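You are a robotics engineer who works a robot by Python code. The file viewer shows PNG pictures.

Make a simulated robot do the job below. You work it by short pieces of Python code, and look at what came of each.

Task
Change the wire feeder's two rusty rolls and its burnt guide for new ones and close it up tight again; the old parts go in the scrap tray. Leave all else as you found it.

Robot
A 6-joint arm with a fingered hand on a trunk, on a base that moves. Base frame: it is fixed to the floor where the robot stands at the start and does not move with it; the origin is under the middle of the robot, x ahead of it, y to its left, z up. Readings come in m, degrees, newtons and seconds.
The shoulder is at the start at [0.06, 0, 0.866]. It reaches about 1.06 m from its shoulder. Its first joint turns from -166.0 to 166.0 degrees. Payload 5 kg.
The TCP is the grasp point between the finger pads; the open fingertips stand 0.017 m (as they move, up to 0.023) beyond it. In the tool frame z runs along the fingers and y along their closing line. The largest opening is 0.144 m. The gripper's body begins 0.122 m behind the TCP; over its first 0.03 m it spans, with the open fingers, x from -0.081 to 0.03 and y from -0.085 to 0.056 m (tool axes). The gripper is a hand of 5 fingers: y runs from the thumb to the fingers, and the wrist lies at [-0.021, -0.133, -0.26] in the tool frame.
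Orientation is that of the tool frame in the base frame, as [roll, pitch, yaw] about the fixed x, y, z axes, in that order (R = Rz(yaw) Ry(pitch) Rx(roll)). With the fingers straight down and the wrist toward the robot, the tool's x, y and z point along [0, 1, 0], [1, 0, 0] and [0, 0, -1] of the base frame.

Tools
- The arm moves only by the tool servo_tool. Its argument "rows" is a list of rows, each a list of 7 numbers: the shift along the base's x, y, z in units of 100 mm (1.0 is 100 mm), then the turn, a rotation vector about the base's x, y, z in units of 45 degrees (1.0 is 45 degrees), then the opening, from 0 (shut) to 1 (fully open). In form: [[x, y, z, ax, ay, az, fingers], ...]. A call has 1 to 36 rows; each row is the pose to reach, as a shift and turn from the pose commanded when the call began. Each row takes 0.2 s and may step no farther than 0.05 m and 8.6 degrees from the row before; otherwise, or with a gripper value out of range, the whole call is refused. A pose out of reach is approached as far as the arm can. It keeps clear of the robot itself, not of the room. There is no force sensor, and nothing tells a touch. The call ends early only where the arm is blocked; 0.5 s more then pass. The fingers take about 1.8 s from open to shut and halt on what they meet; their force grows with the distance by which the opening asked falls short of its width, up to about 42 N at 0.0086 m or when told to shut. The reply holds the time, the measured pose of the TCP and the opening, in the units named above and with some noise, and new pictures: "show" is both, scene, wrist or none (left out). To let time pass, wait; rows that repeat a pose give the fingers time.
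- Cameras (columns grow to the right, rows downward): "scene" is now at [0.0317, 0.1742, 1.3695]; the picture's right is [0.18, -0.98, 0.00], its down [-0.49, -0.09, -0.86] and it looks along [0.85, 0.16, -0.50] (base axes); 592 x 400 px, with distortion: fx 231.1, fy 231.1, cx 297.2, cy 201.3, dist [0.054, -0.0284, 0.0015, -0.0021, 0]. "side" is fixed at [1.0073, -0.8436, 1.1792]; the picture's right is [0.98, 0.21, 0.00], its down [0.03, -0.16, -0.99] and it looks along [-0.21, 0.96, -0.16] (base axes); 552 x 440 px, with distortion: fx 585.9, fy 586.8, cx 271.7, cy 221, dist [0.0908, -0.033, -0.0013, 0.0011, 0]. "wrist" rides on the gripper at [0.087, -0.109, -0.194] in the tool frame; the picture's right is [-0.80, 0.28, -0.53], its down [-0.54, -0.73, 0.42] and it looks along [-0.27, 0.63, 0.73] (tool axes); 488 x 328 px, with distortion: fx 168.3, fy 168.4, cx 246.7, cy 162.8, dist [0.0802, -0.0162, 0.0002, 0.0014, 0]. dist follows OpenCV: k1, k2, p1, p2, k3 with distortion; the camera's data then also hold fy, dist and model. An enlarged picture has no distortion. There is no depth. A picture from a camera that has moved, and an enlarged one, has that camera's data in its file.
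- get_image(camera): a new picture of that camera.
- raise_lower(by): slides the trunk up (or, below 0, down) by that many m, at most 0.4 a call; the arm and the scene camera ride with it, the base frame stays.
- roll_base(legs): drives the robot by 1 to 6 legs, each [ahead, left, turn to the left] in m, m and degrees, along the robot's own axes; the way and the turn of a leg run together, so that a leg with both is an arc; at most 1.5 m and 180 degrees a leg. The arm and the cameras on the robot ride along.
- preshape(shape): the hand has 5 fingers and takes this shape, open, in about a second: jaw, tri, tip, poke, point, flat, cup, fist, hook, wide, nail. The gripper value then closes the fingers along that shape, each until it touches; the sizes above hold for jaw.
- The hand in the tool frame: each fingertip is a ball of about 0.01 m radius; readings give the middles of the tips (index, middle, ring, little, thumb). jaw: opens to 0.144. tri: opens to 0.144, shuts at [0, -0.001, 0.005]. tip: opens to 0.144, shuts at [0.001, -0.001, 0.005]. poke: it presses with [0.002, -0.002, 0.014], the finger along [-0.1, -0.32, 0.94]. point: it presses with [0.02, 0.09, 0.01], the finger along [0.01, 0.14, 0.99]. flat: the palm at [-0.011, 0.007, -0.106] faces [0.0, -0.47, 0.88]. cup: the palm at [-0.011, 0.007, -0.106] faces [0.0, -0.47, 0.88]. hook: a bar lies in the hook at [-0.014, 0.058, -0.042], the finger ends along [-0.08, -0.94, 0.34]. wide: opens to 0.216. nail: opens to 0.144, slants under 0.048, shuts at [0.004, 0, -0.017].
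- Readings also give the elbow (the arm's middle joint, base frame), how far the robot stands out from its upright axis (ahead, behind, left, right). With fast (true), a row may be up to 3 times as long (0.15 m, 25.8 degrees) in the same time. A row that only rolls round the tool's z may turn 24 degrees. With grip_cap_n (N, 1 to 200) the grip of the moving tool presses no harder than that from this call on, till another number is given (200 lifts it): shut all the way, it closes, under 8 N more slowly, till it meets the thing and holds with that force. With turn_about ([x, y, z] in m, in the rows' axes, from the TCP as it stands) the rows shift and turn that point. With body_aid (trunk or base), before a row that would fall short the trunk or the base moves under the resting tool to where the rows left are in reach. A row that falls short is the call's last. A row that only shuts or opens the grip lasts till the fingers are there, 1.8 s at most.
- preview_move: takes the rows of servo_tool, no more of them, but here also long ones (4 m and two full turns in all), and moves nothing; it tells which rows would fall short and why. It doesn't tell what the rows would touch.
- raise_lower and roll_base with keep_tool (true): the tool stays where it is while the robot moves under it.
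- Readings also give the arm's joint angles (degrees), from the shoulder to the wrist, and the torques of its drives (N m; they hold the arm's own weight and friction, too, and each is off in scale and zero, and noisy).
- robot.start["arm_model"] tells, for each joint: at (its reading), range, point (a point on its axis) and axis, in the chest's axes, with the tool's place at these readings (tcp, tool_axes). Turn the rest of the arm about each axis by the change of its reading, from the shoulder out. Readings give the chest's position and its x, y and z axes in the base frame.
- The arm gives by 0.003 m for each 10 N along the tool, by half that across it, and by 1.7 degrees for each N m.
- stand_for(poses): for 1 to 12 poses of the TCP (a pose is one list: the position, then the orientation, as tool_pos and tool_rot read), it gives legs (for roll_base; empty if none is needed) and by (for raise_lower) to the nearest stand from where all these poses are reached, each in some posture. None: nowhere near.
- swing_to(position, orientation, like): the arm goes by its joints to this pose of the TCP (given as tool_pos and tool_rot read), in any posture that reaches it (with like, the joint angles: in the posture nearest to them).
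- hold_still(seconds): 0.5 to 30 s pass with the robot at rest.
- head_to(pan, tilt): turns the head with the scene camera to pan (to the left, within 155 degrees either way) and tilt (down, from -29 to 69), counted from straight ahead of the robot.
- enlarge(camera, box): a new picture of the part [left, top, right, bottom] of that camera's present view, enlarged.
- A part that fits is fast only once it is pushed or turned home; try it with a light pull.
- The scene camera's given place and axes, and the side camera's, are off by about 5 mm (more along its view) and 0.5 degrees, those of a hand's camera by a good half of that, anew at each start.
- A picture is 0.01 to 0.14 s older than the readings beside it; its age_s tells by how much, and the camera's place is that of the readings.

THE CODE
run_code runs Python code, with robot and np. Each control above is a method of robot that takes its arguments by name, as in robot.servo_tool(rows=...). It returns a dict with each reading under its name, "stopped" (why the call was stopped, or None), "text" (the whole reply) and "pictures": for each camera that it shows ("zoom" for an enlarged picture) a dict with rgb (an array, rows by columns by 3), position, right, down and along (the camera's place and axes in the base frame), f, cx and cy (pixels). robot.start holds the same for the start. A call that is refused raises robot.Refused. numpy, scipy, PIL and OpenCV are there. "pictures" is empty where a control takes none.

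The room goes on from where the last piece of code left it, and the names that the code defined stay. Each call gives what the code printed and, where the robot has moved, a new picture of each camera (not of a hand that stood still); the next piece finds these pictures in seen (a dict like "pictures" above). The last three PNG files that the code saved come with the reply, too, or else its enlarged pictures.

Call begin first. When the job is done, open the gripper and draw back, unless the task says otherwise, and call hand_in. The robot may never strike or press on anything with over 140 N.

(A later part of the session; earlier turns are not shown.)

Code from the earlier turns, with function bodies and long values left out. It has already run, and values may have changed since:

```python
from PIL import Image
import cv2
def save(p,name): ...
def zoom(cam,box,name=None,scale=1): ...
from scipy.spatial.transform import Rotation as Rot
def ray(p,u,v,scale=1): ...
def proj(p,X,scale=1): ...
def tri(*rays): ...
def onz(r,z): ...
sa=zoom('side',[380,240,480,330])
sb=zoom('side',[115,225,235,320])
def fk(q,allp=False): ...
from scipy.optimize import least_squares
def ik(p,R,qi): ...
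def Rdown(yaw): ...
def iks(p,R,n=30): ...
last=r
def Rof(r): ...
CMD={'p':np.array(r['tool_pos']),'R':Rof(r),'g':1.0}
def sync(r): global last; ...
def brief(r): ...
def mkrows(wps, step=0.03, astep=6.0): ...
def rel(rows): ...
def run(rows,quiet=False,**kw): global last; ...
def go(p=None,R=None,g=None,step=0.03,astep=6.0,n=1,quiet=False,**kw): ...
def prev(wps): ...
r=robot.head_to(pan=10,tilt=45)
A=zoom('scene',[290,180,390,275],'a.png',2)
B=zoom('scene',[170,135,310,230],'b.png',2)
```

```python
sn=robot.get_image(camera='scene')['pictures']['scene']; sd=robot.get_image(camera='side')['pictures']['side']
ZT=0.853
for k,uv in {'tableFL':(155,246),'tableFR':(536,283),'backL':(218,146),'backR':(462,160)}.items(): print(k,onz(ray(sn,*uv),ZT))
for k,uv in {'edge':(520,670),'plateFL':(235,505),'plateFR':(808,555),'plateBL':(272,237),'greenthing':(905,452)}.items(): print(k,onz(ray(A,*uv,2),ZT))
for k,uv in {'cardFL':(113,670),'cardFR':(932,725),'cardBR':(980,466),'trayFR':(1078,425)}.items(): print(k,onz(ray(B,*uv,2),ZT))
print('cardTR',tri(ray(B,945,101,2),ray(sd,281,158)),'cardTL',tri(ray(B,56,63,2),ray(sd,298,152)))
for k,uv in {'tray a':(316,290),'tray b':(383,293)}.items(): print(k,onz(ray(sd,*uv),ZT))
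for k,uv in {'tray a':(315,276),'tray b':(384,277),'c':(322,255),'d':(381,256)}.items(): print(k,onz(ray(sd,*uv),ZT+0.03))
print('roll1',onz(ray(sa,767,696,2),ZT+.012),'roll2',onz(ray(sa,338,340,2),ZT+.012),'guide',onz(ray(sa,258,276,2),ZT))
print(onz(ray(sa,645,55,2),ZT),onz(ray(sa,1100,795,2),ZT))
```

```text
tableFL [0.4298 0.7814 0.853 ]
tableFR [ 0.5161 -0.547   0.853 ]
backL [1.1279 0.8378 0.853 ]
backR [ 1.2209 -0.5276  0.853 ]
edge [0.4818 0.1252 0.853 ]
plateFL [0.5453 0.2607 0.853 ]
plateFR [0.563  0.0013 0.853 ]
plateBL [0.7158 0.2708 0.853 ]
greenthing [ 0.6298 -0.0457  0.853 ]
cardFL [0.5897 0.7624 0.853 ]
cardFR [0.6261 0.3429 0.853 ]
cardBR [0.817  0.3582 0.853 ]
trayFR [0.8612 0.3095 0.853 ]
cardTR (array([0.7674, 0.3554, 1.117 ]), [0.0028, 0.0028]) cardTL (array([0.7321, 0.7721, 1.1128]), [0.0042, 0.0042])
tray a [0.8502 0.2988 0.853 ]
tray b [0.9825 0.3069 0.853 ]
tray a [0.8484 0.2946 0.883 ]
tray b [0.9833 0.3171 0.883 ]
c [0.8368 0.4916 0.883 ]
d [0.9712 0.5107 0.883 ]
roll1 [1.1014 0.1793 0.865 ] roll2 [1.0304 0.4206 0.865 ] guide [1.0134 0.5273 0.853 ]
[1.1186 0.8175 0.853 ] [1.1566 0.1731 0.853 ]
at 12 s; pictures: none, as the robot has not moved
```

```python
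r=go([0.75,-0.2,1.05])
r=robot.head_to(pan=-15,tilt=40)
for sh in ['tip','nail','tri']:
    r=robot.preshape(shape=sh); CMD['g']=1.0
    print(sh,r['grip_width'],r['fingertips'])
    for g in [0.5,0.35,0.25,0.15,0.08,0.0]:
        r=go(g=g,n=1,quiet=True); r=robot.hold_still(seconds=0.5)
        print('  ',g,r['grip_width'],r['fingertips'])
        if g==0.25:
            zoom('side',[0,60,300,360],sh+'.png',2)
```

```text
t 14.3 pos [ 0.7495 -0.1997  1.0498] rot [-179.7, -0.1, 90.0] w 0.1436 q [21.8, 27.6, 0.0, 81.6, 9.6, 44.2, -46.1] stop None
tip 0.1363 [[0.0011, 0.0804, 0.0043], [-0.0122, -0.0056, -0.0607], [-0.0363, -0.011, -0.0724], [-0.0521, -0.0126, -0.08], [0.0005, -0.0831, 0.0033]]
   0.5 0.0705 [[0.0, 0.0447, 0.0054], [-0.0134, -0.0052, -0.0669], [-0.0348, -0.0105, -0.0788], [-0.0526, -0.0124, -0.087], [-0.0002, -0.047, 0.0033]]
   0.35 0.0466 [[-0.0001, 0.0351, 0.0059], [-0.0122, -0.005, -0.0667], [-0.0348, -0.0105, -0.0788], [-0.0509, -0.0112, -0.0879], [0.0001, -0.0356, 0.0053]]
   0.25 0.0328 [[0.0009, 0.0277, 0.0058], [-0.013, -0.0062, -0.0676], [-0.035, -0.01, -0.0777], [-0.0511, -0.0117, -0.0882], [-0.0002, -0.0288, 0.0046]]
   0.15 0.0208 [[0.0012, 0.0199, 0.0064], [-0.0118, -0.0051, -0.0663], [-0.0345, -0.0099, -0.0776], [-0.0505, -0.0123, -0.0884], [0.0004, -0.0228, 0.0033]]
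   0.08 0.0124 [[0.0009, 0.0145, 0.0059], [-0.011, -0.0051, -0.0677], [-0.0345, -0.0099, -0.0776], [-0.0519, -0.0111, -0.0874], [0.0001, -0.0166, 0.0033]]
   0.0 0.0 [[0.0022, 0.0073, 0.0049], [-0.0121, -0.0043, -0.0775], [-0.0352, -0.0096, -0.0881], [-0.0508, -0.0102, -0.096], [0.0002, -0.0067, 0.0036]]
nail 0.1319 [[0.0, 0.0714, 0.0068], [-0.0122, -0.0068, -0.0693], [-0.0346, -0.0111, -0.0822], [-0.0516, -0.011, -0.089], [0.0012, -0.0782, 0.0037]]
   0.5 0.0716 [[-0.0004, 0.0445, 0.0068], [-0.012, -0.0048, -0.0671], [-0.0358, -0.0103, -0.0779], [-0.0524, -0.0118, -0.0871], [0.0001, -0.0472, 0.0041]]
   0.35 0.0503 [[0.0018, 0.0346, -0.0141], [-0.012, -0.0048, -0.0671], [-0.0358, -0.0103, -0.0779], [-0.0524, -0.0118, -0.0871], [0.0009, -0.0358, -0.0157]]
   0.25 0.0343 [[0.0032, 0.0283, -0.0161], [-0.0128, -0.0045, -0.0671], [-0.0353, -0.0102, -0.0788], [-0.0521, -0.0127, -0.087], [0.0029, -0.0293, -0.0168]]
   0.15 0.0207 [[0.0041, 0.0215, -0.0155], [-0.0125, -0.0063, -0.0671], [-0.0353, -0.0102, -0.0788], [-0.0516, -0.0116, -0.0882], [0.0028, -0.0225, -0.018]]
   0.08 0.0106 [[0.004, 0.0165, -0.0157], [-0.0115, -0.0067, -0.067], [-0.0347, -0.0111, -0.0781], [-0.0517, -0.0112, -0.0879], [0.0025, -0.0169, -0.0184]]
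   0.0 0.0 [[0.0055, 0.0074, -0.0168], [-0.0124, -0.0044, -0.078], [-0.0346, -0.0094, -0.0887], [-0.0512, -0.0096, -0.0974], [0.0031, -0.0069, -0.0183]]
tri 0.1323 [[0.0112, 0.0795, 0.0044], [-0.0141, 0.0701, 0.0064], [-0.0348, -0.0111, -0.0832], [-0.0519, -0.0125, -0.0907], [0.0008, -0.0777, 0.0039]]
   0.5 0.0703 [[0.0121, 0.0459, 0.006], [-0.0116, 0.0456, 0.0058], [-0.0347, -0.0099, -0.0775], [-0.0515, -0.0113, -0.0882], [0.0001, -0.0471, 0.005]]
   0.35 0.0492 [[0.0119, 0.0341, 0.0058], [-0.0117, 0.0352, 0.0063], [-0.0347, -0.0099, -0.0775], [-0.0516, -0.0124, -0.088], [0.0001, -0.0379, 0.0035]]
   0.25 0.035 [[0.0125, 0.0279, 0.0057], [-0.0117, 0.0279, 0.0051], [-0.0361, -0.0107, -0.0786], [-0.0514, -0.0118, -0.0887], [-0.0005, -0.0296, 0.0036]]
   0.15 0.021 [[0.0119, 0.0215, 0.0066], [-0.012, 0.0211, 0.0061], [-0.034, -0.0101, -0.078], [-0.0514, -0.0118, -0.0887], [-0.0003, -0.0223, 0.0044]]
   0.08 0.0106 [[0.0117, 0.0154, 0.006], [-0.0126, 0.0156, 0.0068], [-0.0354, -0.0095, -0.079], [-0.051, -0.0108, -0.0872], [-0.0005, -0.0162, 0.0042]]
   0.0 0.0003 [[0.0133, 0.0039, 0.0048], [-0.0138, 0.0036, 0.0027], [-0.035, -0.0102, -0.0872], [-0.0512, -0.0098, -0.095], [0.0002, -0.0021, 0.0012]]
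at 49 s; pictures: scene, wrist, side, tip.png, nail.png, tri.png
```

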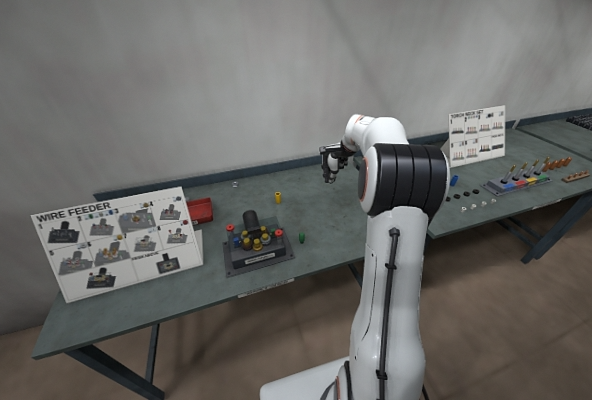

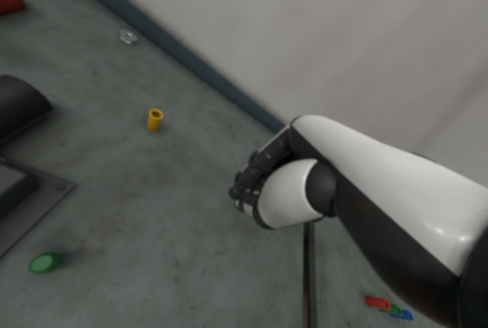

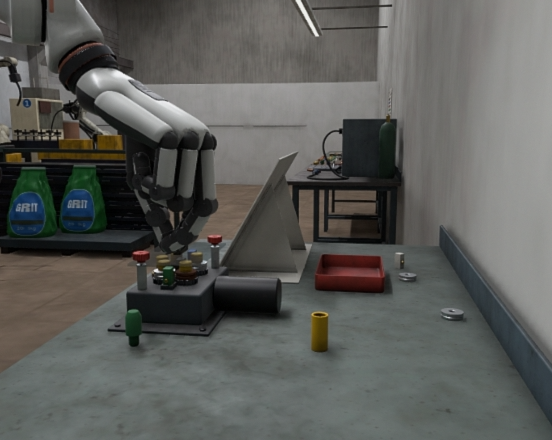

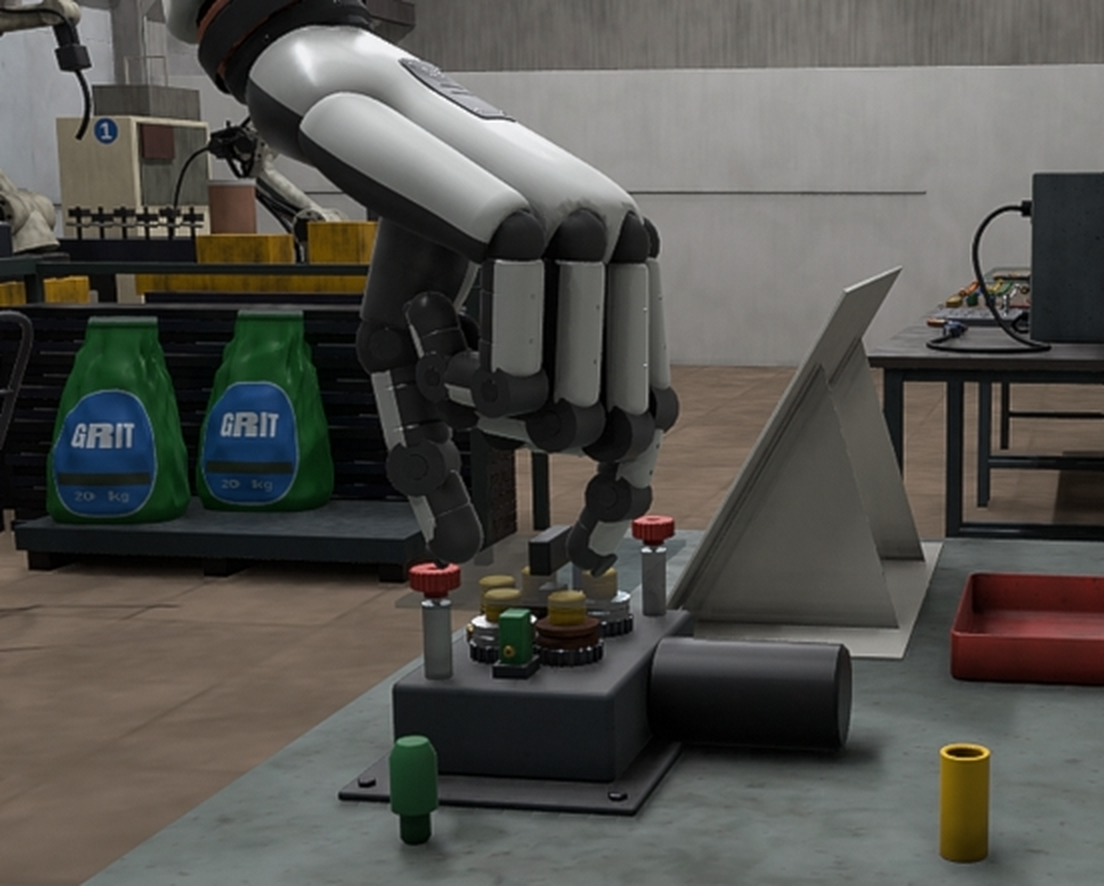

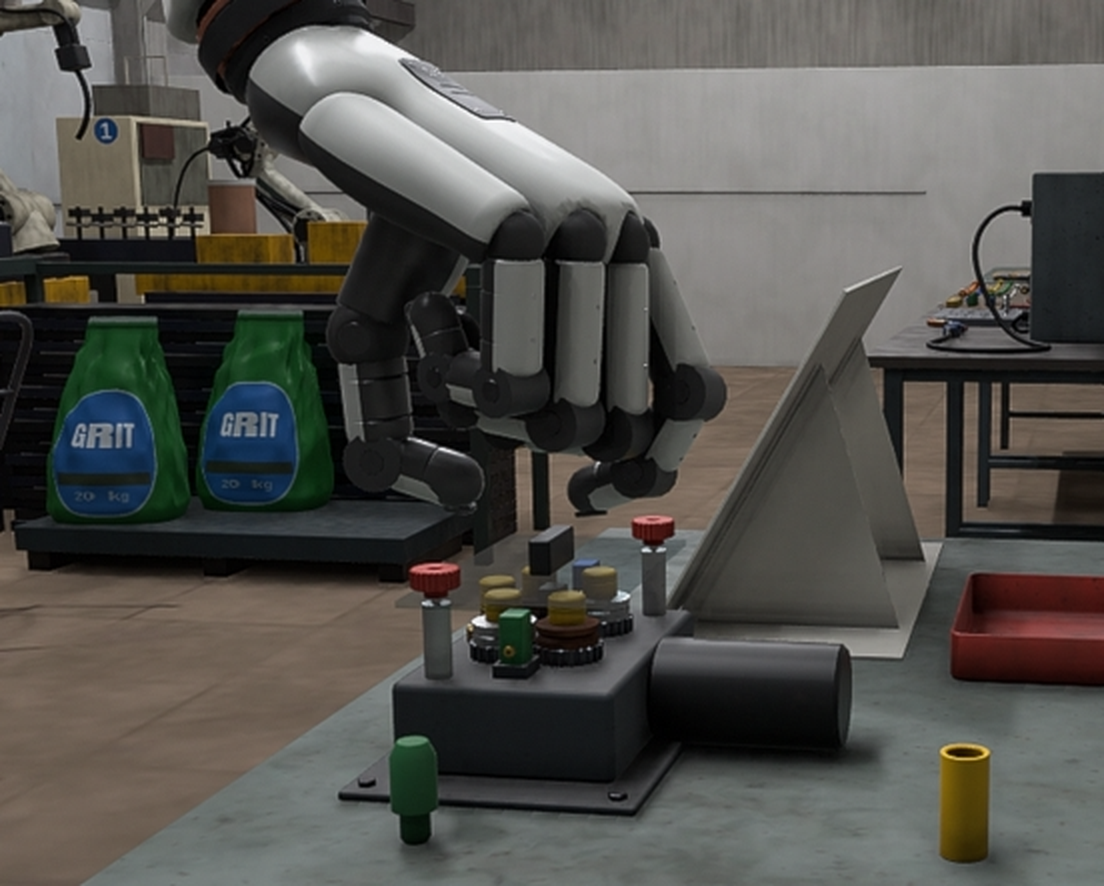

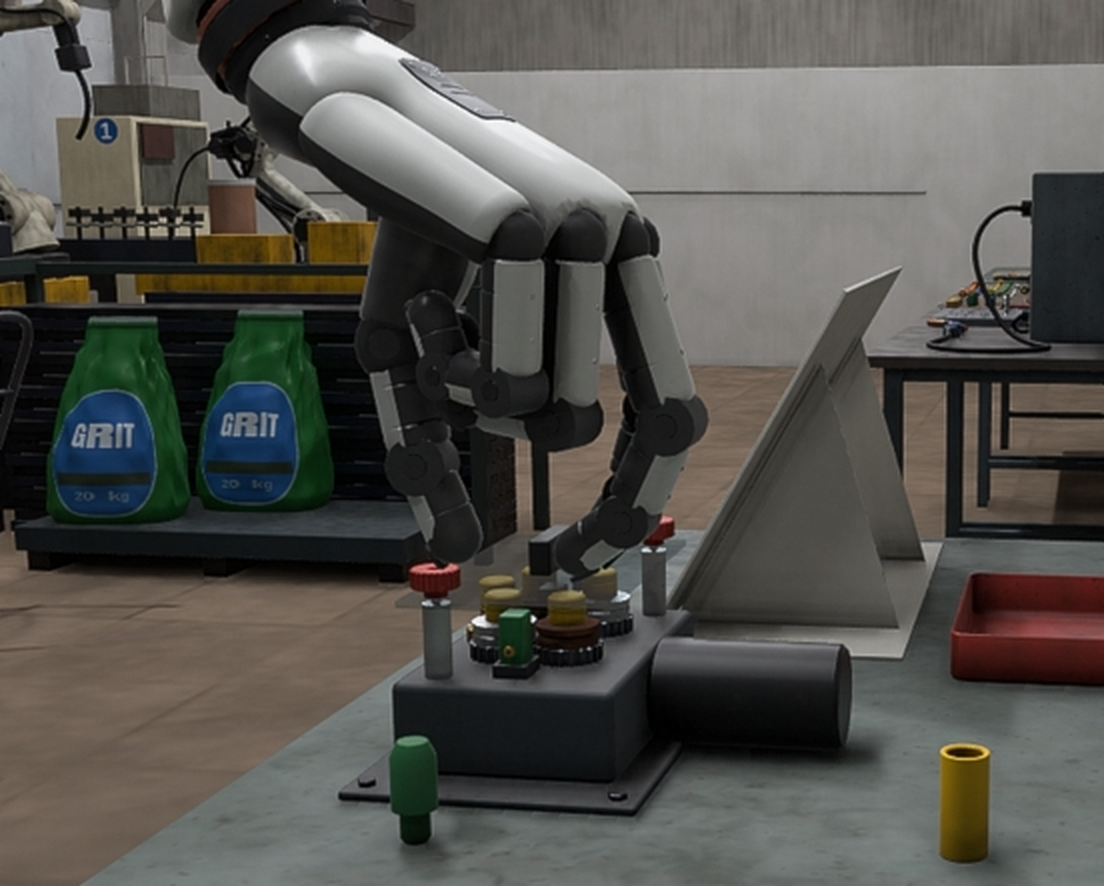

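```python
def zoomat(cam,X,half,name=None,scale=2,base=None):
    if base is None: base=robot.get_image(camera=cam)['pictures'][cam]
    u,v=proj(base,X)[0]
    H,W=base['rgb'].shape[:2]
    d=np.linalg.norm(np.array(X)-base['position'])
    dz=(np.array(X)-base['position'])@base['along']
    hw=half*base['f']/dz; hh=hw*H/W
    hw=min(hw,W/2);hh=min(hh,H/2)
    u=np.clip(u,hw,W-hw);v=np.clip(v,hh,H-hh)
    return zoom(cam,[u-hw,v-hh,u+hw,v+hh],name,scale)
r=robot.preshape(shape='tip'); CMD['g']=1.0
r=go([0.68,-0.05,1.08],g=0.3)
r=go([0.66,0.06,1.06],Rdown(120))
r=robot.head_to(pan=-3,tilt=45)
w=zoomat('wrist',[0.63,0.135,0.95],0.13,'a.png')
print({a:b for a,b in w.items() if a!='rgb'})
```

```text
t 51.6 pos [ 0.6805 -0.0517  1.0794] rot [-179.9, 0.1, 90.0] w 0.0495 q [8.5, 9.4, 0.0, 102.5, 0.1, 36.8, -24.5] stop None
t 53.9 pos [0.659  0.0561 1.0595] rot [180.0, -0.1, 120.0] w 0.0431 q [3.3, 10.6, 0.0, 103.9, 21.3, 44.0, -65.9] stop None
{'position': array([0.52  , 0.0784, 1.2534]), 'right': array([ 0.6434, -0.5497,  0.5329]), 'down': array([-0.3598, -0.8314, -0.4234]), 'along': array([ 0.6757,  0.0806, -0.7327]), 'f': 571.6, 'cx': 468.5, 'cy': 84.9, 'age_s': 0.097}
at 55 s; pictures: scene, wrist, side, a.png
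```

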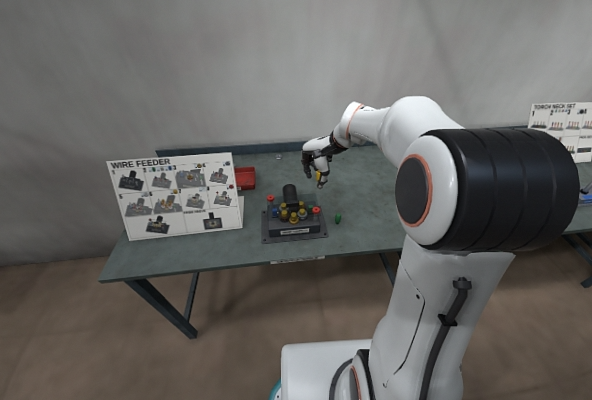

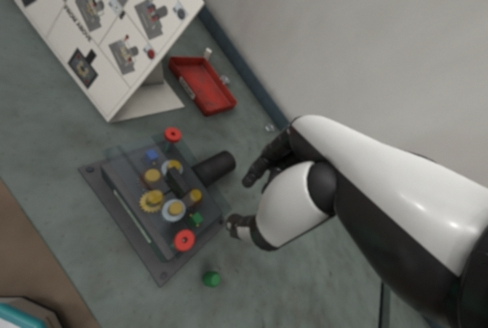

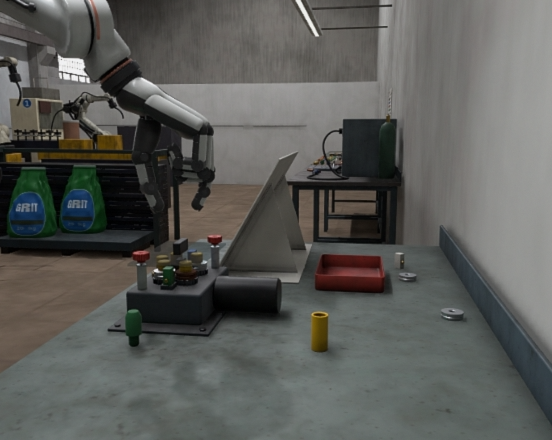

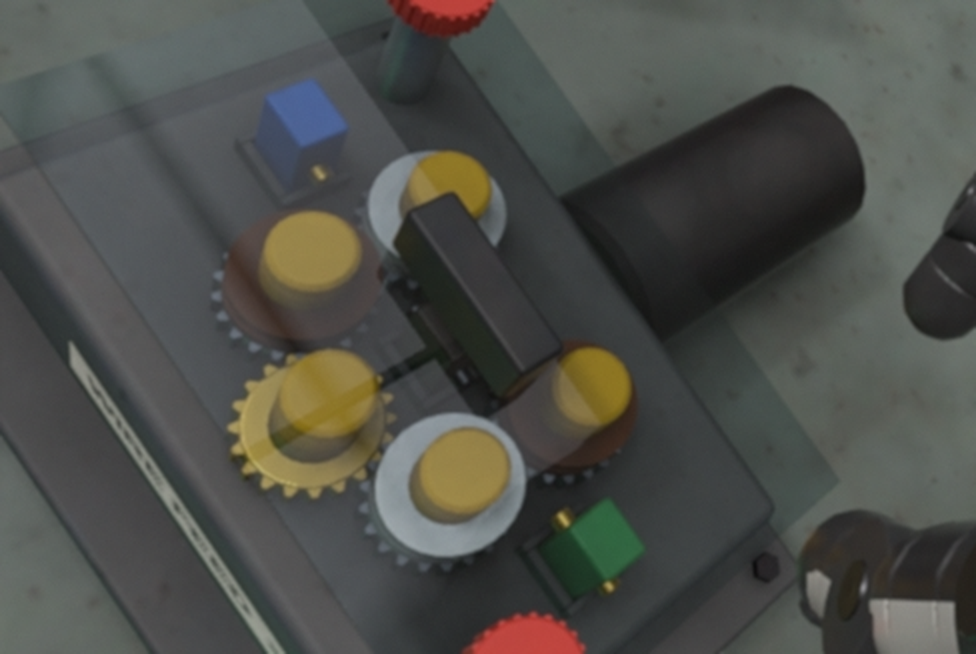

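```python
FE={'nutR':np.array([0.5923,0.0514,0.9748]),'nutL':np.array([0.6657,0.2203,0.975]),'tube':np.array([0.9004,-0.0029,0.9079]),'green':np.array([0.63,-0.045,0.90]),'roll1':np.array([1.104,0.19,0.865])}
print(tri(ray(A,932,383,2),ray(sb,168,798,2)))
FE['green']=tri(ray(A,932,383,2),ray(sb,168,798,2))[0]
OBS=[]
def collect(cam,names=None,tag=''):
    base=robot.get_image(camera=cam)['pictures'][cam]
    H,W=base['rgb'].shape[:2]
    for k in (names or FE):
        X=FE[k]
        if (X-base['position'])@base['along']<0.05: continue
        u,v=proj(base,X)[0]
        if not(15<u<W-15 and 15<v<H-15): continue
        hw=W/12;hh=H/12
        u=np.clip(u,hw,W-hw);v=np.clip(v,hh,H-hh)
        p=zoom(cam,[u-hw,v-hh,u+hw,v+hh])
        OBS.append({'cam':cam,'k':k,'p':p,'tag':tag})
def Rt(yaw,rx=0,ry=0): return Rot.from_rotvec(np.radians([rx,ry,0])).as_matrix()@Rdown(yaw)
poses=[([0.66,0.06,1.06],Rt(120)),([0.66,0.12,1.06],Rt(150,0,0)),([0.63,0.12,1.07],Rt(185,15,0)),([0.60,0.12,1.06],Rt(220,0,0)),([0.58,0.10,1.07],Rt(240,0,15)),([0.66,0.05,1.07],Rt(190,-15,0)),([0.70,0.05,1.08],Rt(140,0,-20)),([0.68,0.03,1.07],Rt(90,15,0)),([0.66,0.03,1.06],Rt(60,0,0)),([0.66,-0.02,1.07],Rt(35,0,10))]
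for i,(p,R) in enumerate(poses):
    r=go(p,R,astep=5); robot.hold_still(seconds=0.5)
    collect('wrist',tag='w%d'%i)
r=go([0.70,-0.2,1.1],Rdown(90),astep=5)
for pan,tilt in [(10,45),(-10,30),(30,55)]:
    robot.head_to(pan=pan,tilt=tilt); collect('scene',tag='s%d'%pan)
collect('side',tag='side')
print(len(OBS))
def rect(p,C,half,n=200):
    xs=np.linspace(half,-half,n); 
    G=np.stack(np.meshgrid(xs,xs,indexing='ij'),-1).reshape(-1,2)
    X=np.c_[G+C[:2],np.full(len(G),C[2])]
    uv=proj(p,X).astype(np.float32).reshape(n,n,2)
    return cv2.remap(p['rgb'],uv[...,0],uv[...,1],cv2.INTER_CUBIC)
def sheet(ims,cols,name):
    h,w=ims[0].shape[:2];rows=-(-len(ims)//cols)
    S=np.zeros((rows*h,cols*w,3),np.uint8)
    for i,im in enumerate(ims): S[i//cols*h:(i//cols+1)*h,i%cols*w:(i%cols+1)*w]=im
    Image.fromarray(S).save(name)
ims=[]
for i,o in enumerate(OBS):
    im=rect(o['p'],FE[o['k']],0.03,140).copy(); cv2.putText(im,'%d %s'%(i,o['tag']),(2,12),0,0.45,(255,255,255),1); ims.append(im)
sheet(ims,10,'a.png')
```

```text
(array([ 0.6234, -0.047 ,  0.9052]), [0.005, 0.005])
t 55.3 pos [0.659  0.0562 1.0596] rot [180.0, -0.1, 120.0] w 0.0431 q [3.3, 10.6, 0.0, 103.9, 21.2, 44.0, -65.9] stop None
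t 57.6 pos [0.6585 0.1189 1.0602] rot [179.9, 0.0, 149.9] w 0.0431 q [0.9, 19.1, 0.0, 92.5, 22.2, 64.9, -98.1] stop None
t 60.1 pos [0.6284 0.1192 1.0715] rot [164.8, 1.4, -174.9] w 0.0431 q [7.3, 29.6, 0.0, 82.0, 19.0, 102.8, -147.7] stop None
t 62.7 pos [0.5985 0.1186 1.0609] rot [179.9, -0.3, -140.0] w 0.0431 q [-2.6, 34.6, 0.0, 69.5, -13.8, 123.2, -171.4] stop None
t 63.7 pos [0.5968 0.1181 1.0602] rot [179.4, -0.8, -139.2] w 0.0431 q [-2.7, 35.2, 0.0, 68.8, -15.1, 125.0, -172.7] stop None
t 67.1 pos [0.6773 0.0696 1.06  ] rot [-155.3, 12.1, 174.4] w 0.0431 q [-5.9, 22.7, 0.0, 83.3, -8.3, 70.8, -103.9] stop None
t 70.6 pos [0.7169 0.0679 1.0681] rot [171.6, 20.2, 116.7] w 0.0431 q [-5.6, 9.5, 0.0, 108.3, 3.7, 15.5, -40.2] stop None
t 73.9 pos [0.6974 0.0478 1.0604] rot [-165.8, -3.6, 71.8] w 0.0431 q [-3.1, 20.4, 0.0, 87.4, -22.0, 58.1, 9.6] stop None
t 76.2 pos [0.678  0.0491 1.0498] rot [-170.3, 10.3, 41.6] w 0.0431 q [-12.9, 26.1, 0.0, 81.4, -54.6, 83.0, 44.9] stop None
t 78.3 pos [ 0.6778 -0.0013  1.0606] rot [-167.3, 20.0, 17.6] w 0.0429 q [-7.8, 40.9, 0.0, 57.4, -67.6, 118.5, 36.4] stop None
t 82.4 pos [ 0.7171 -0.1818  1.0909] rot [-170.3, 10.6, 71.5] w 0.0429 q [12.1, 25.2, 0.0, 77.0, -32.0, 61.0, -5.8] stop None
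59
at 86 s; pictures: scene, wrist, side, a.png
```

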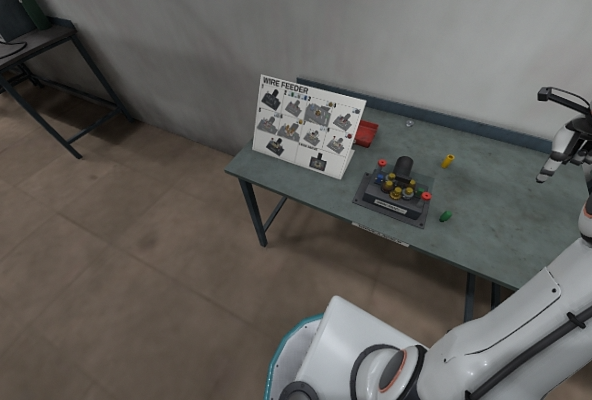

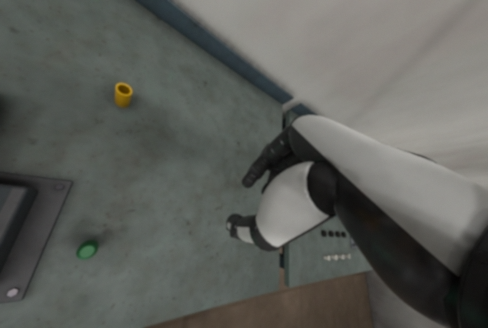

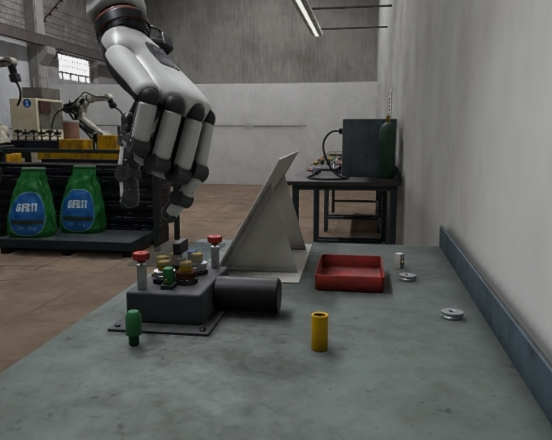

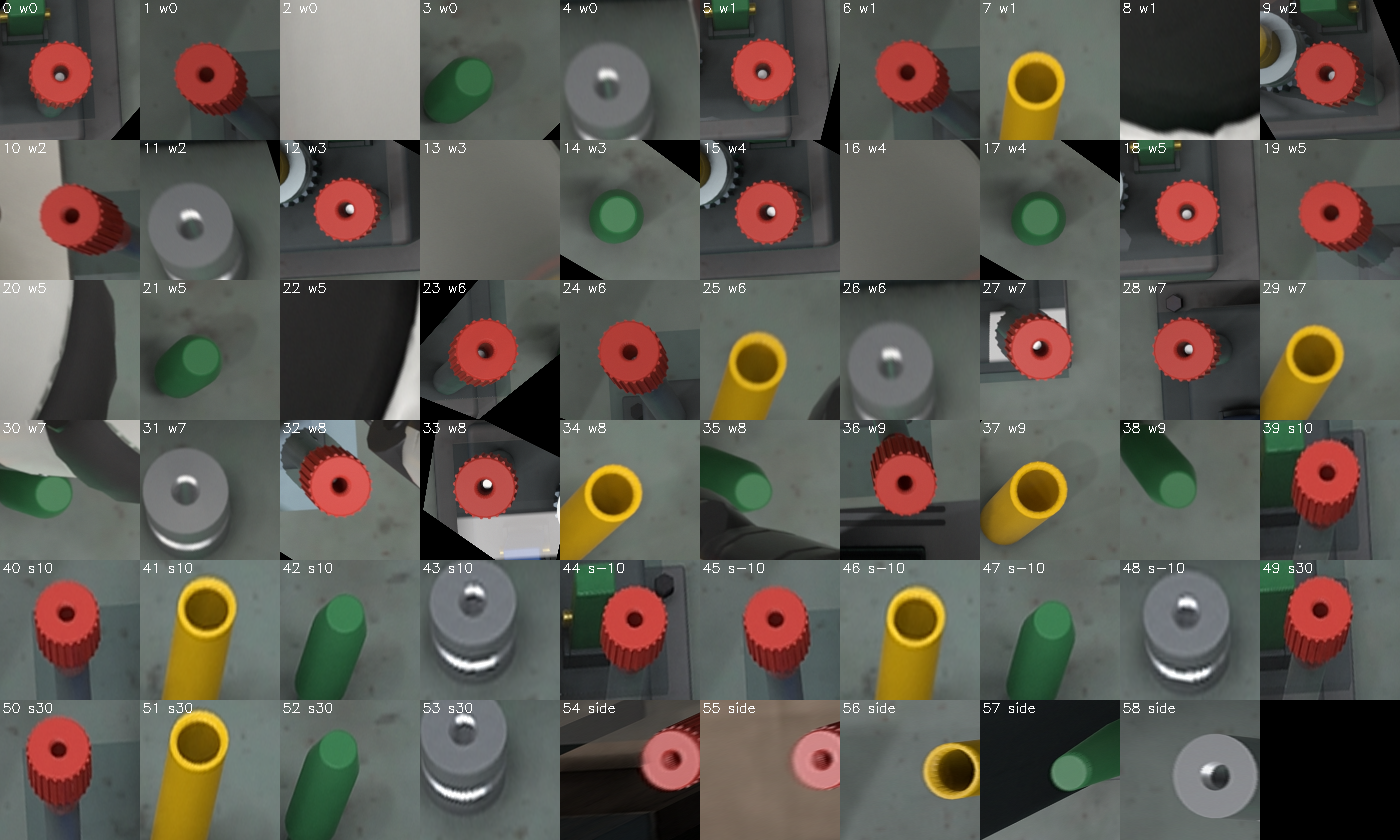

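```python
def run(rows,quiet=False,tol=0.008,**kw):
    global last
    for i in range(0,len(rows),36):
        ch=rows[i:i+36]
        r=robot.servo_tool(rows=rel(ch),**kw); last=r
        e=np.linalg.norm(np.array(r['tool_pos'])-ch[-1][0]); ea=np.degrees(Rot.from_matrix(Rof(r)@ch[-1][1].T).magnitude())
        if r['stopped'] or 'short' in r['text'] or e>tol or ea>3:
            print('PROBLEM',e,ea,r['text']); sync(r); CMD['g']=ch[-1][2]; raise RuntimeError('stopped')
        CMD['p'],CMD['R'],CMD['g']=ch[-1]
    if not quiet: brief(r)
    return r
r=robot.hold_still(seconds=0.5); sync(r)
r=go([0.70,-0.2,1.1],Rdown(90),astep=5)
from scipy.ndimage import map_coordinates,gaussian_filter
def circfit(p,C,rad,sign,ch,half=0.04,res=0.0002,dbg=False,srch=0.03):
    # sign +1: brighter outside ; ch: channel weights
    n=int(2*half/res)+1
    im=rect(p,C,half,n); g=gaussian_filter(im.astype(np.float32)@np.array(ch,np.float32),1.5)
    gy,gx=np.gradient(g)
    R_=rad/res; k=int(R_+4); yy,xx=np.mgrid[-k:k+1,-k:k+1]; rr=np.hypot(xx,yy)+1e-9; wgt=np.exp(-(rr-R_)**2/(2*1.5**2))
    mag=np.hypot(gx,gy)+1e-6; s=np.minimum(mag,4)/mag
    sc=sign*(cv2.filter2D(gx*s,-1,(wgt*xx/rr).astype(np.float32))+cv2.filter2D(gy*s,-1,(wgt*yy/rr).astype(np.float32)))/wgt.sum()
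    Y,X=np.mgrid[:n,:n]; sc[np.hypot(Y-(n-1)/2,X-(n-1)/2)>srch/res]=-9
    cy,cx=np.unravel_index(sc.argmax(),sc.shape); score=sc.max(); c=np.array([cx,cy,R_],float)
    th=np.linspace(0,2*np.pi,72,endpoint=False)
    for it in range(2):
        rs=c[2]+np.linspace(-4,4,33)
        V=map_coordinates(g,[c[1]+np.outer(np.sin(th),rs),c[0]+np.outer(np.cos(th),rs)],order=3)
        D=sign*np.gradient(V,axis=1); j=D.argmax(1); re=rs[j]
        P=np.c_[c[0]+re*np.cos(th),c[1]+re*np.sin(th)]
        s_=least_squares(lambda a:np.hypot(P[:,0]-a[0],P[:,1]-a[1])-a[2],c,loss='cauchy',f_scale=0.7); c=s_.x
    Xc=np.array([C[0]+half-c[1]*res,C[1]+half-c[0]*res,C[2]])
    im=im.copy(); cv2.circle(im,(int(c[0]*16),int(c[1]*16)),int(c[2]*16),(0,255,255),1,cv2.LINE_AA,4)
    return Xc,c[2]*res,score,im,c
SPEC={'nutR':(0.0035,1,[1,0,0]),'nutL':(0.0035,1,[1,0,0]),'tube':(0.0095,1,[0.5,0.5,0]),'green':(0.0072,-1,[0.4,0.4,0.4]),'roll1':(0.018,-1,[0.3,0,0.7])}
bad={2,8,13,16,20,22}
ims=[]
for i,o in enumerate(OBS):
    o['ok']=i not in bad
    if not o['ok']: continue
    Xc,rad,score,im,c=circfit(o['p'],FE[o['k']],*SPEC[o['k']],half=0.05)
    o['uv']=proj(o['p'],Xc)[0]
    im=cv2.getRectSubPix(im,(200,200),(c[0],c[1])); cv2.putText(im,'%d %.1f %.1f'%(i,rad*1e3,score),(2,12),0,0.45,(255,255,255),1); ims.append(im)
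sheet(ims,8,'a.png')
```

```text
t 88.2 pos [ 0.7018 -0.2012  1.0995] rot [179.9, 0.2, 90.2] w 0.0429 q [23.6, 18.2, 0.0, 88.2, 9.2, 47.5, -48.5] stop None
at 88 s; pictures: scene, wrist, side, a.png
```

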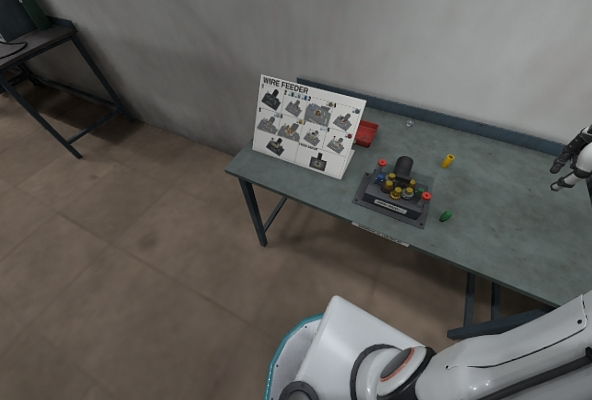

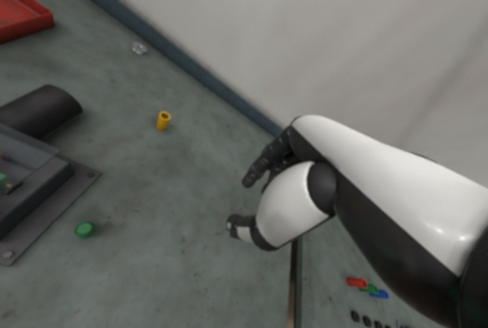

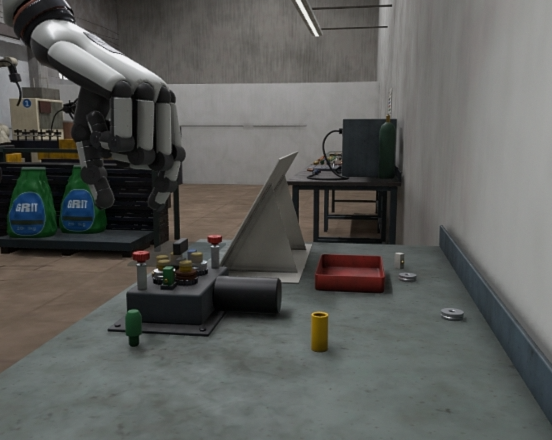

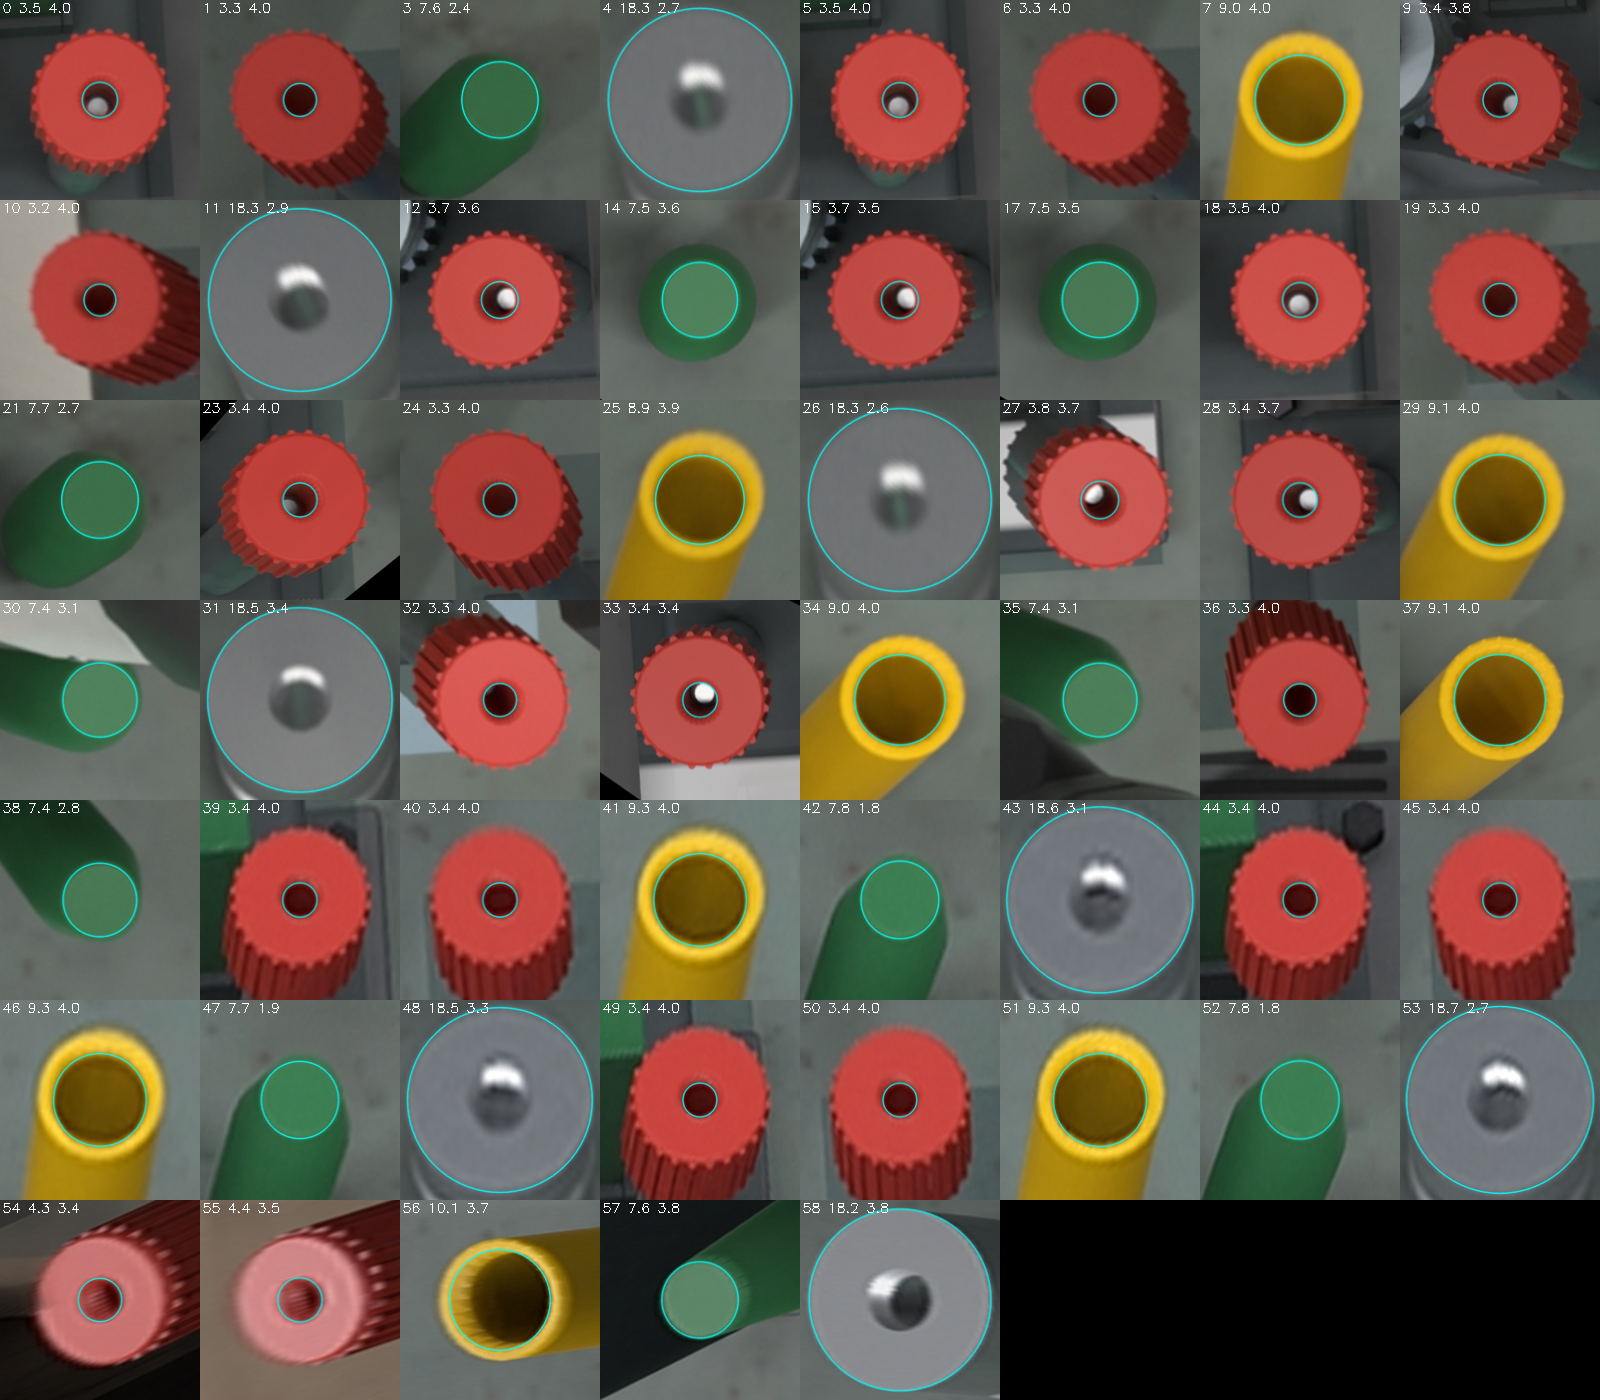

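```python
CAMS=['wrist','scene','side']
COR={c:np.zeros(6) for c in CAMS}
def corr(p,c):
    M=np.stack([p['right'],p['down'],p['along']],1)
    U,_,Vt=np.linalg.svd(M); M=U@Vt
    q=dict(p); M2=M@Rot.from_rotvec(c[3:]).as_matrix()
    q['position']=p['position']+M@c[:3]; q['right'],q['down'],q['along']=M2.T
    return q
def BA(obs,verbose=True):
    names=sorted({o['k'] for o in obs})
    def unpack(x): return {c:x[6*i:6*i+6] for i,c in enumerate(CAMS)},{k:x[18+3*i:21+3*i] for i,k in enumerate(names)}
    def res(x,raw=False):
        C,F=unpack(x);out=[]
        for o in obs:
            q=corr(o['p'],C[o['cam']]); X=F[o['k']]-q['position']; z=X@q['along']
            e=(np.array([X@q['right'],X@q['down']])/z-(o['uv']-[q['cx'],q['cy']])/q['f'])*z
            out.append(e*1e3 if raw else e/np.hypot(0.0003,z*(0.001 if o['cam']!='side' else 0.0002)))
        if raw: return np.array(out)
        for c in CAMS:
            s=0.6 if c=='wrist' else 1
            out.append(C[c]/np.array([.004,.004,.007,.007,.007,.007])/s)
        return np.concatenate(out)
    x0=np.r_[np.concatenate([COR[c] for c in CAMS]),np.concatenate([FE[k] for k in names])]
    s=least_squares(res,x0,loss='soft_l1',x_scale=0.001)
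    C,F=unpack(s.x); E=res(s.x,True)
    sd_=np.sqrt(np.diag(np.linalg.inv(s.jac.T@s.jac)))
    if verbose:
        for c in CAMS: print(c,(C[c][:3]*1e3).round(1),np.degrees(C[c][3:]).round(2),'rms',np.sqrt(np.mean([e**2 for e,o in zip(E,obs) if o['cam']==c])).round(2))
        for i,k in enumerate(names): print(k,F[k],(sd_[18+3*i:21+3*i]*1e3).round(1))
    return C,F,E
ok=[o for o in OBS if o['ok']]
C_,F_,E=BA(ok)
for o,e in zip(ok,E): print(o['tag'],o['k'],e.round(1),end=' | ')
```

```text
wrist [ 0.9 -2.  -2.5] [-0.28  0.3   0.15] rms 0.43
scene [ 1.4  1.4 -2.6] [-0.18 -0.2   0.49] rms 0.25
side [ 2.3 -2.2 -0.2] [ 0.07  0.12 -0.  ] rms 0.06
green [ 0.6208 -0.0425  0.9049] [0.2 0.3 0.7]
nutL [0.667  0.2227 0.974 ] [0.3 0.4 0.6]
nutR [0.5921 0.0537 0.9738] [0.2 0.2 0.6]
roll1 [1.1073 0.1971 0.8634] [1.2 0.8 1. ]
tube [ 0.9015 -0.0009  0.9051] [0.6 0.5 0.8]
w0 nutR [0.9 0.4] | w0 nutL [ 0.5 -0. ] | w0 green [0.6 0.2] | w0 roll1 [ 0.7 -0.3] | w1 nutR [-0.5  0.2] | w1 nutL [-0.6 -0. ] | w1 tube [-0.4  0.2] | w2 nutR [ 0.8 -0.2] | w2 nutL [ 0.6 -0. ] | w2 roll1 [0.2 0.2] | w3 nutR [-0.4 -0.5] | w3 green [-1.  -0.1] | w4 nutR [0.5 0.4] | w4 green [0.4 0.3] | w5 nutR [-0.1  0.2] | w5 nutL [-0.4  0.2] | w5 green [-0.3 -0.2] | w6 nutR [-0.2 -0.8] | w6 nutL [-0.2 -0.4] | w6 tube [-0.3 -0.6] | w6 roll1 [-0.4 -0.2] | w7 nutR [ 0.4 -0.1] | w7 nutL [ 0.1 -0.2] | w7 tube [ 0.1 -0.2] | w7 green [-0.2 -0.5] | w7 roll1 [-0.   0.2] | w8 nutR [ 0.2 -0.1] | w8 nutL [0.2 0.1] | w8 tube [ 0.6 -0.3] | w8 green [ 0. -0.] | w9 nutR [-0.4  0.9] | w9 tube [-0.   0.4] | w9 green [-0.5  1.1] | s10 nutR [0.2 0.2] | s10 nutL [-0.2 -0.2] | s10 tube [ 0.2 -0.4] | s10 green [0.3 0. ] | s10 roll1 [ 0.2 -0.1] | s-10 nutR [ 0.2 -0.1] | s-10 nutL [-0.3  0. ] | s-10 tube [ 0.2 -0.4] | s-10 green [0.3 0. ] |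 s-10 roll1 [-0.6  0.2] | s30 nutR [-0.   0.1] | s30 nutL [-0.2 -0.2] | s30 tube [ 0.1 -0. ] | s30 green [-0.2  0.3] | s30 roll1 [-0.3  0.4] | side nutR [-0.   0.1] | side nutL [-0.  0.] | side tube [0.1 0. ] | side green [-0.  -0.1] | side roll1 [-0. -0.] |
at 88 s; pictures: none, as the robot has not moved
```

```python
COR.update(C_); FE.update(F_)
def img(cam): return corr(robot.get_image(camera=cam)['pictures'][cam],COR[cam])
def look(cam,X,half,name=None,scale=2,marks=None):
    base=img(cam)
    p=corr(zoomat(cam,X,half,None,scale,base),COR[cam])
    if name: show(p,name,scale,marks)
    return p
def draw(p,scale=2,marks=None):
    im=np.array(Image.fromarray(p['rgb']).resize((p['rgb'].shape[1]*scale,p['rgb'].shape[0]*scale),Image.LANCZOS))
    for m in (marks or []):
        m=np.array(m,float)
        uv=proj(p,m,scale)
        if m.ndim==1:
            cv2.drawMarker(im,tuple(int(round(a)) for a in uv[0]),(0,255,255),cv2.MARKER_CROSS,12,1)
        else: cv2.polylines(im,[(uv*16).astype(np.int32)],False,(0,255,255),1,cv2.LINE_AA,4)
    return im
def show(p,name,scale=2,marks=None): Image.fromarray(draw(p,scale,marks)).save(name)
def circ(C,r,n=48):
    t=np.linspace(0,2*np.pi,n+1); return np.array(C)+np.c_[r*np.cos(t),r*np.sin(t),0*t]
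def zat(r,xy):
    o,d=r; t=((np.array(xy[:2])-o[:2])@d[:2])/(d[:2]@d[:2]); P=o+t*d
    return P[2], float(d[0]*(P[1]-xy[1])-d[1]*(P[0]-xy[0]))
CEN=(FE['nutL']+FE['nutR'])/2; print(CEN, FE['nutL']-FE['nutR'])
robot.head_to(pan=3,tilt=45)
ref_nR=look('side',FE['nutR']-[0,0,0.02],0.06,'a.png')
ref_nL=look('side',FE['nutL']-[0,0,0.02],0.06,'b.png')
ref_sc=look('scene',CEN-[0,0,0.02],0.13,'c.png')
ref_sd=look('side',CEN-[0,0,0.02],0.1)
```

```text
[0.6296 0.1382 0.9739] [0.0749 0.169  0.0002]
at 89 s; pictures: scene, wrist, side, a.png, b.png, c.png
```

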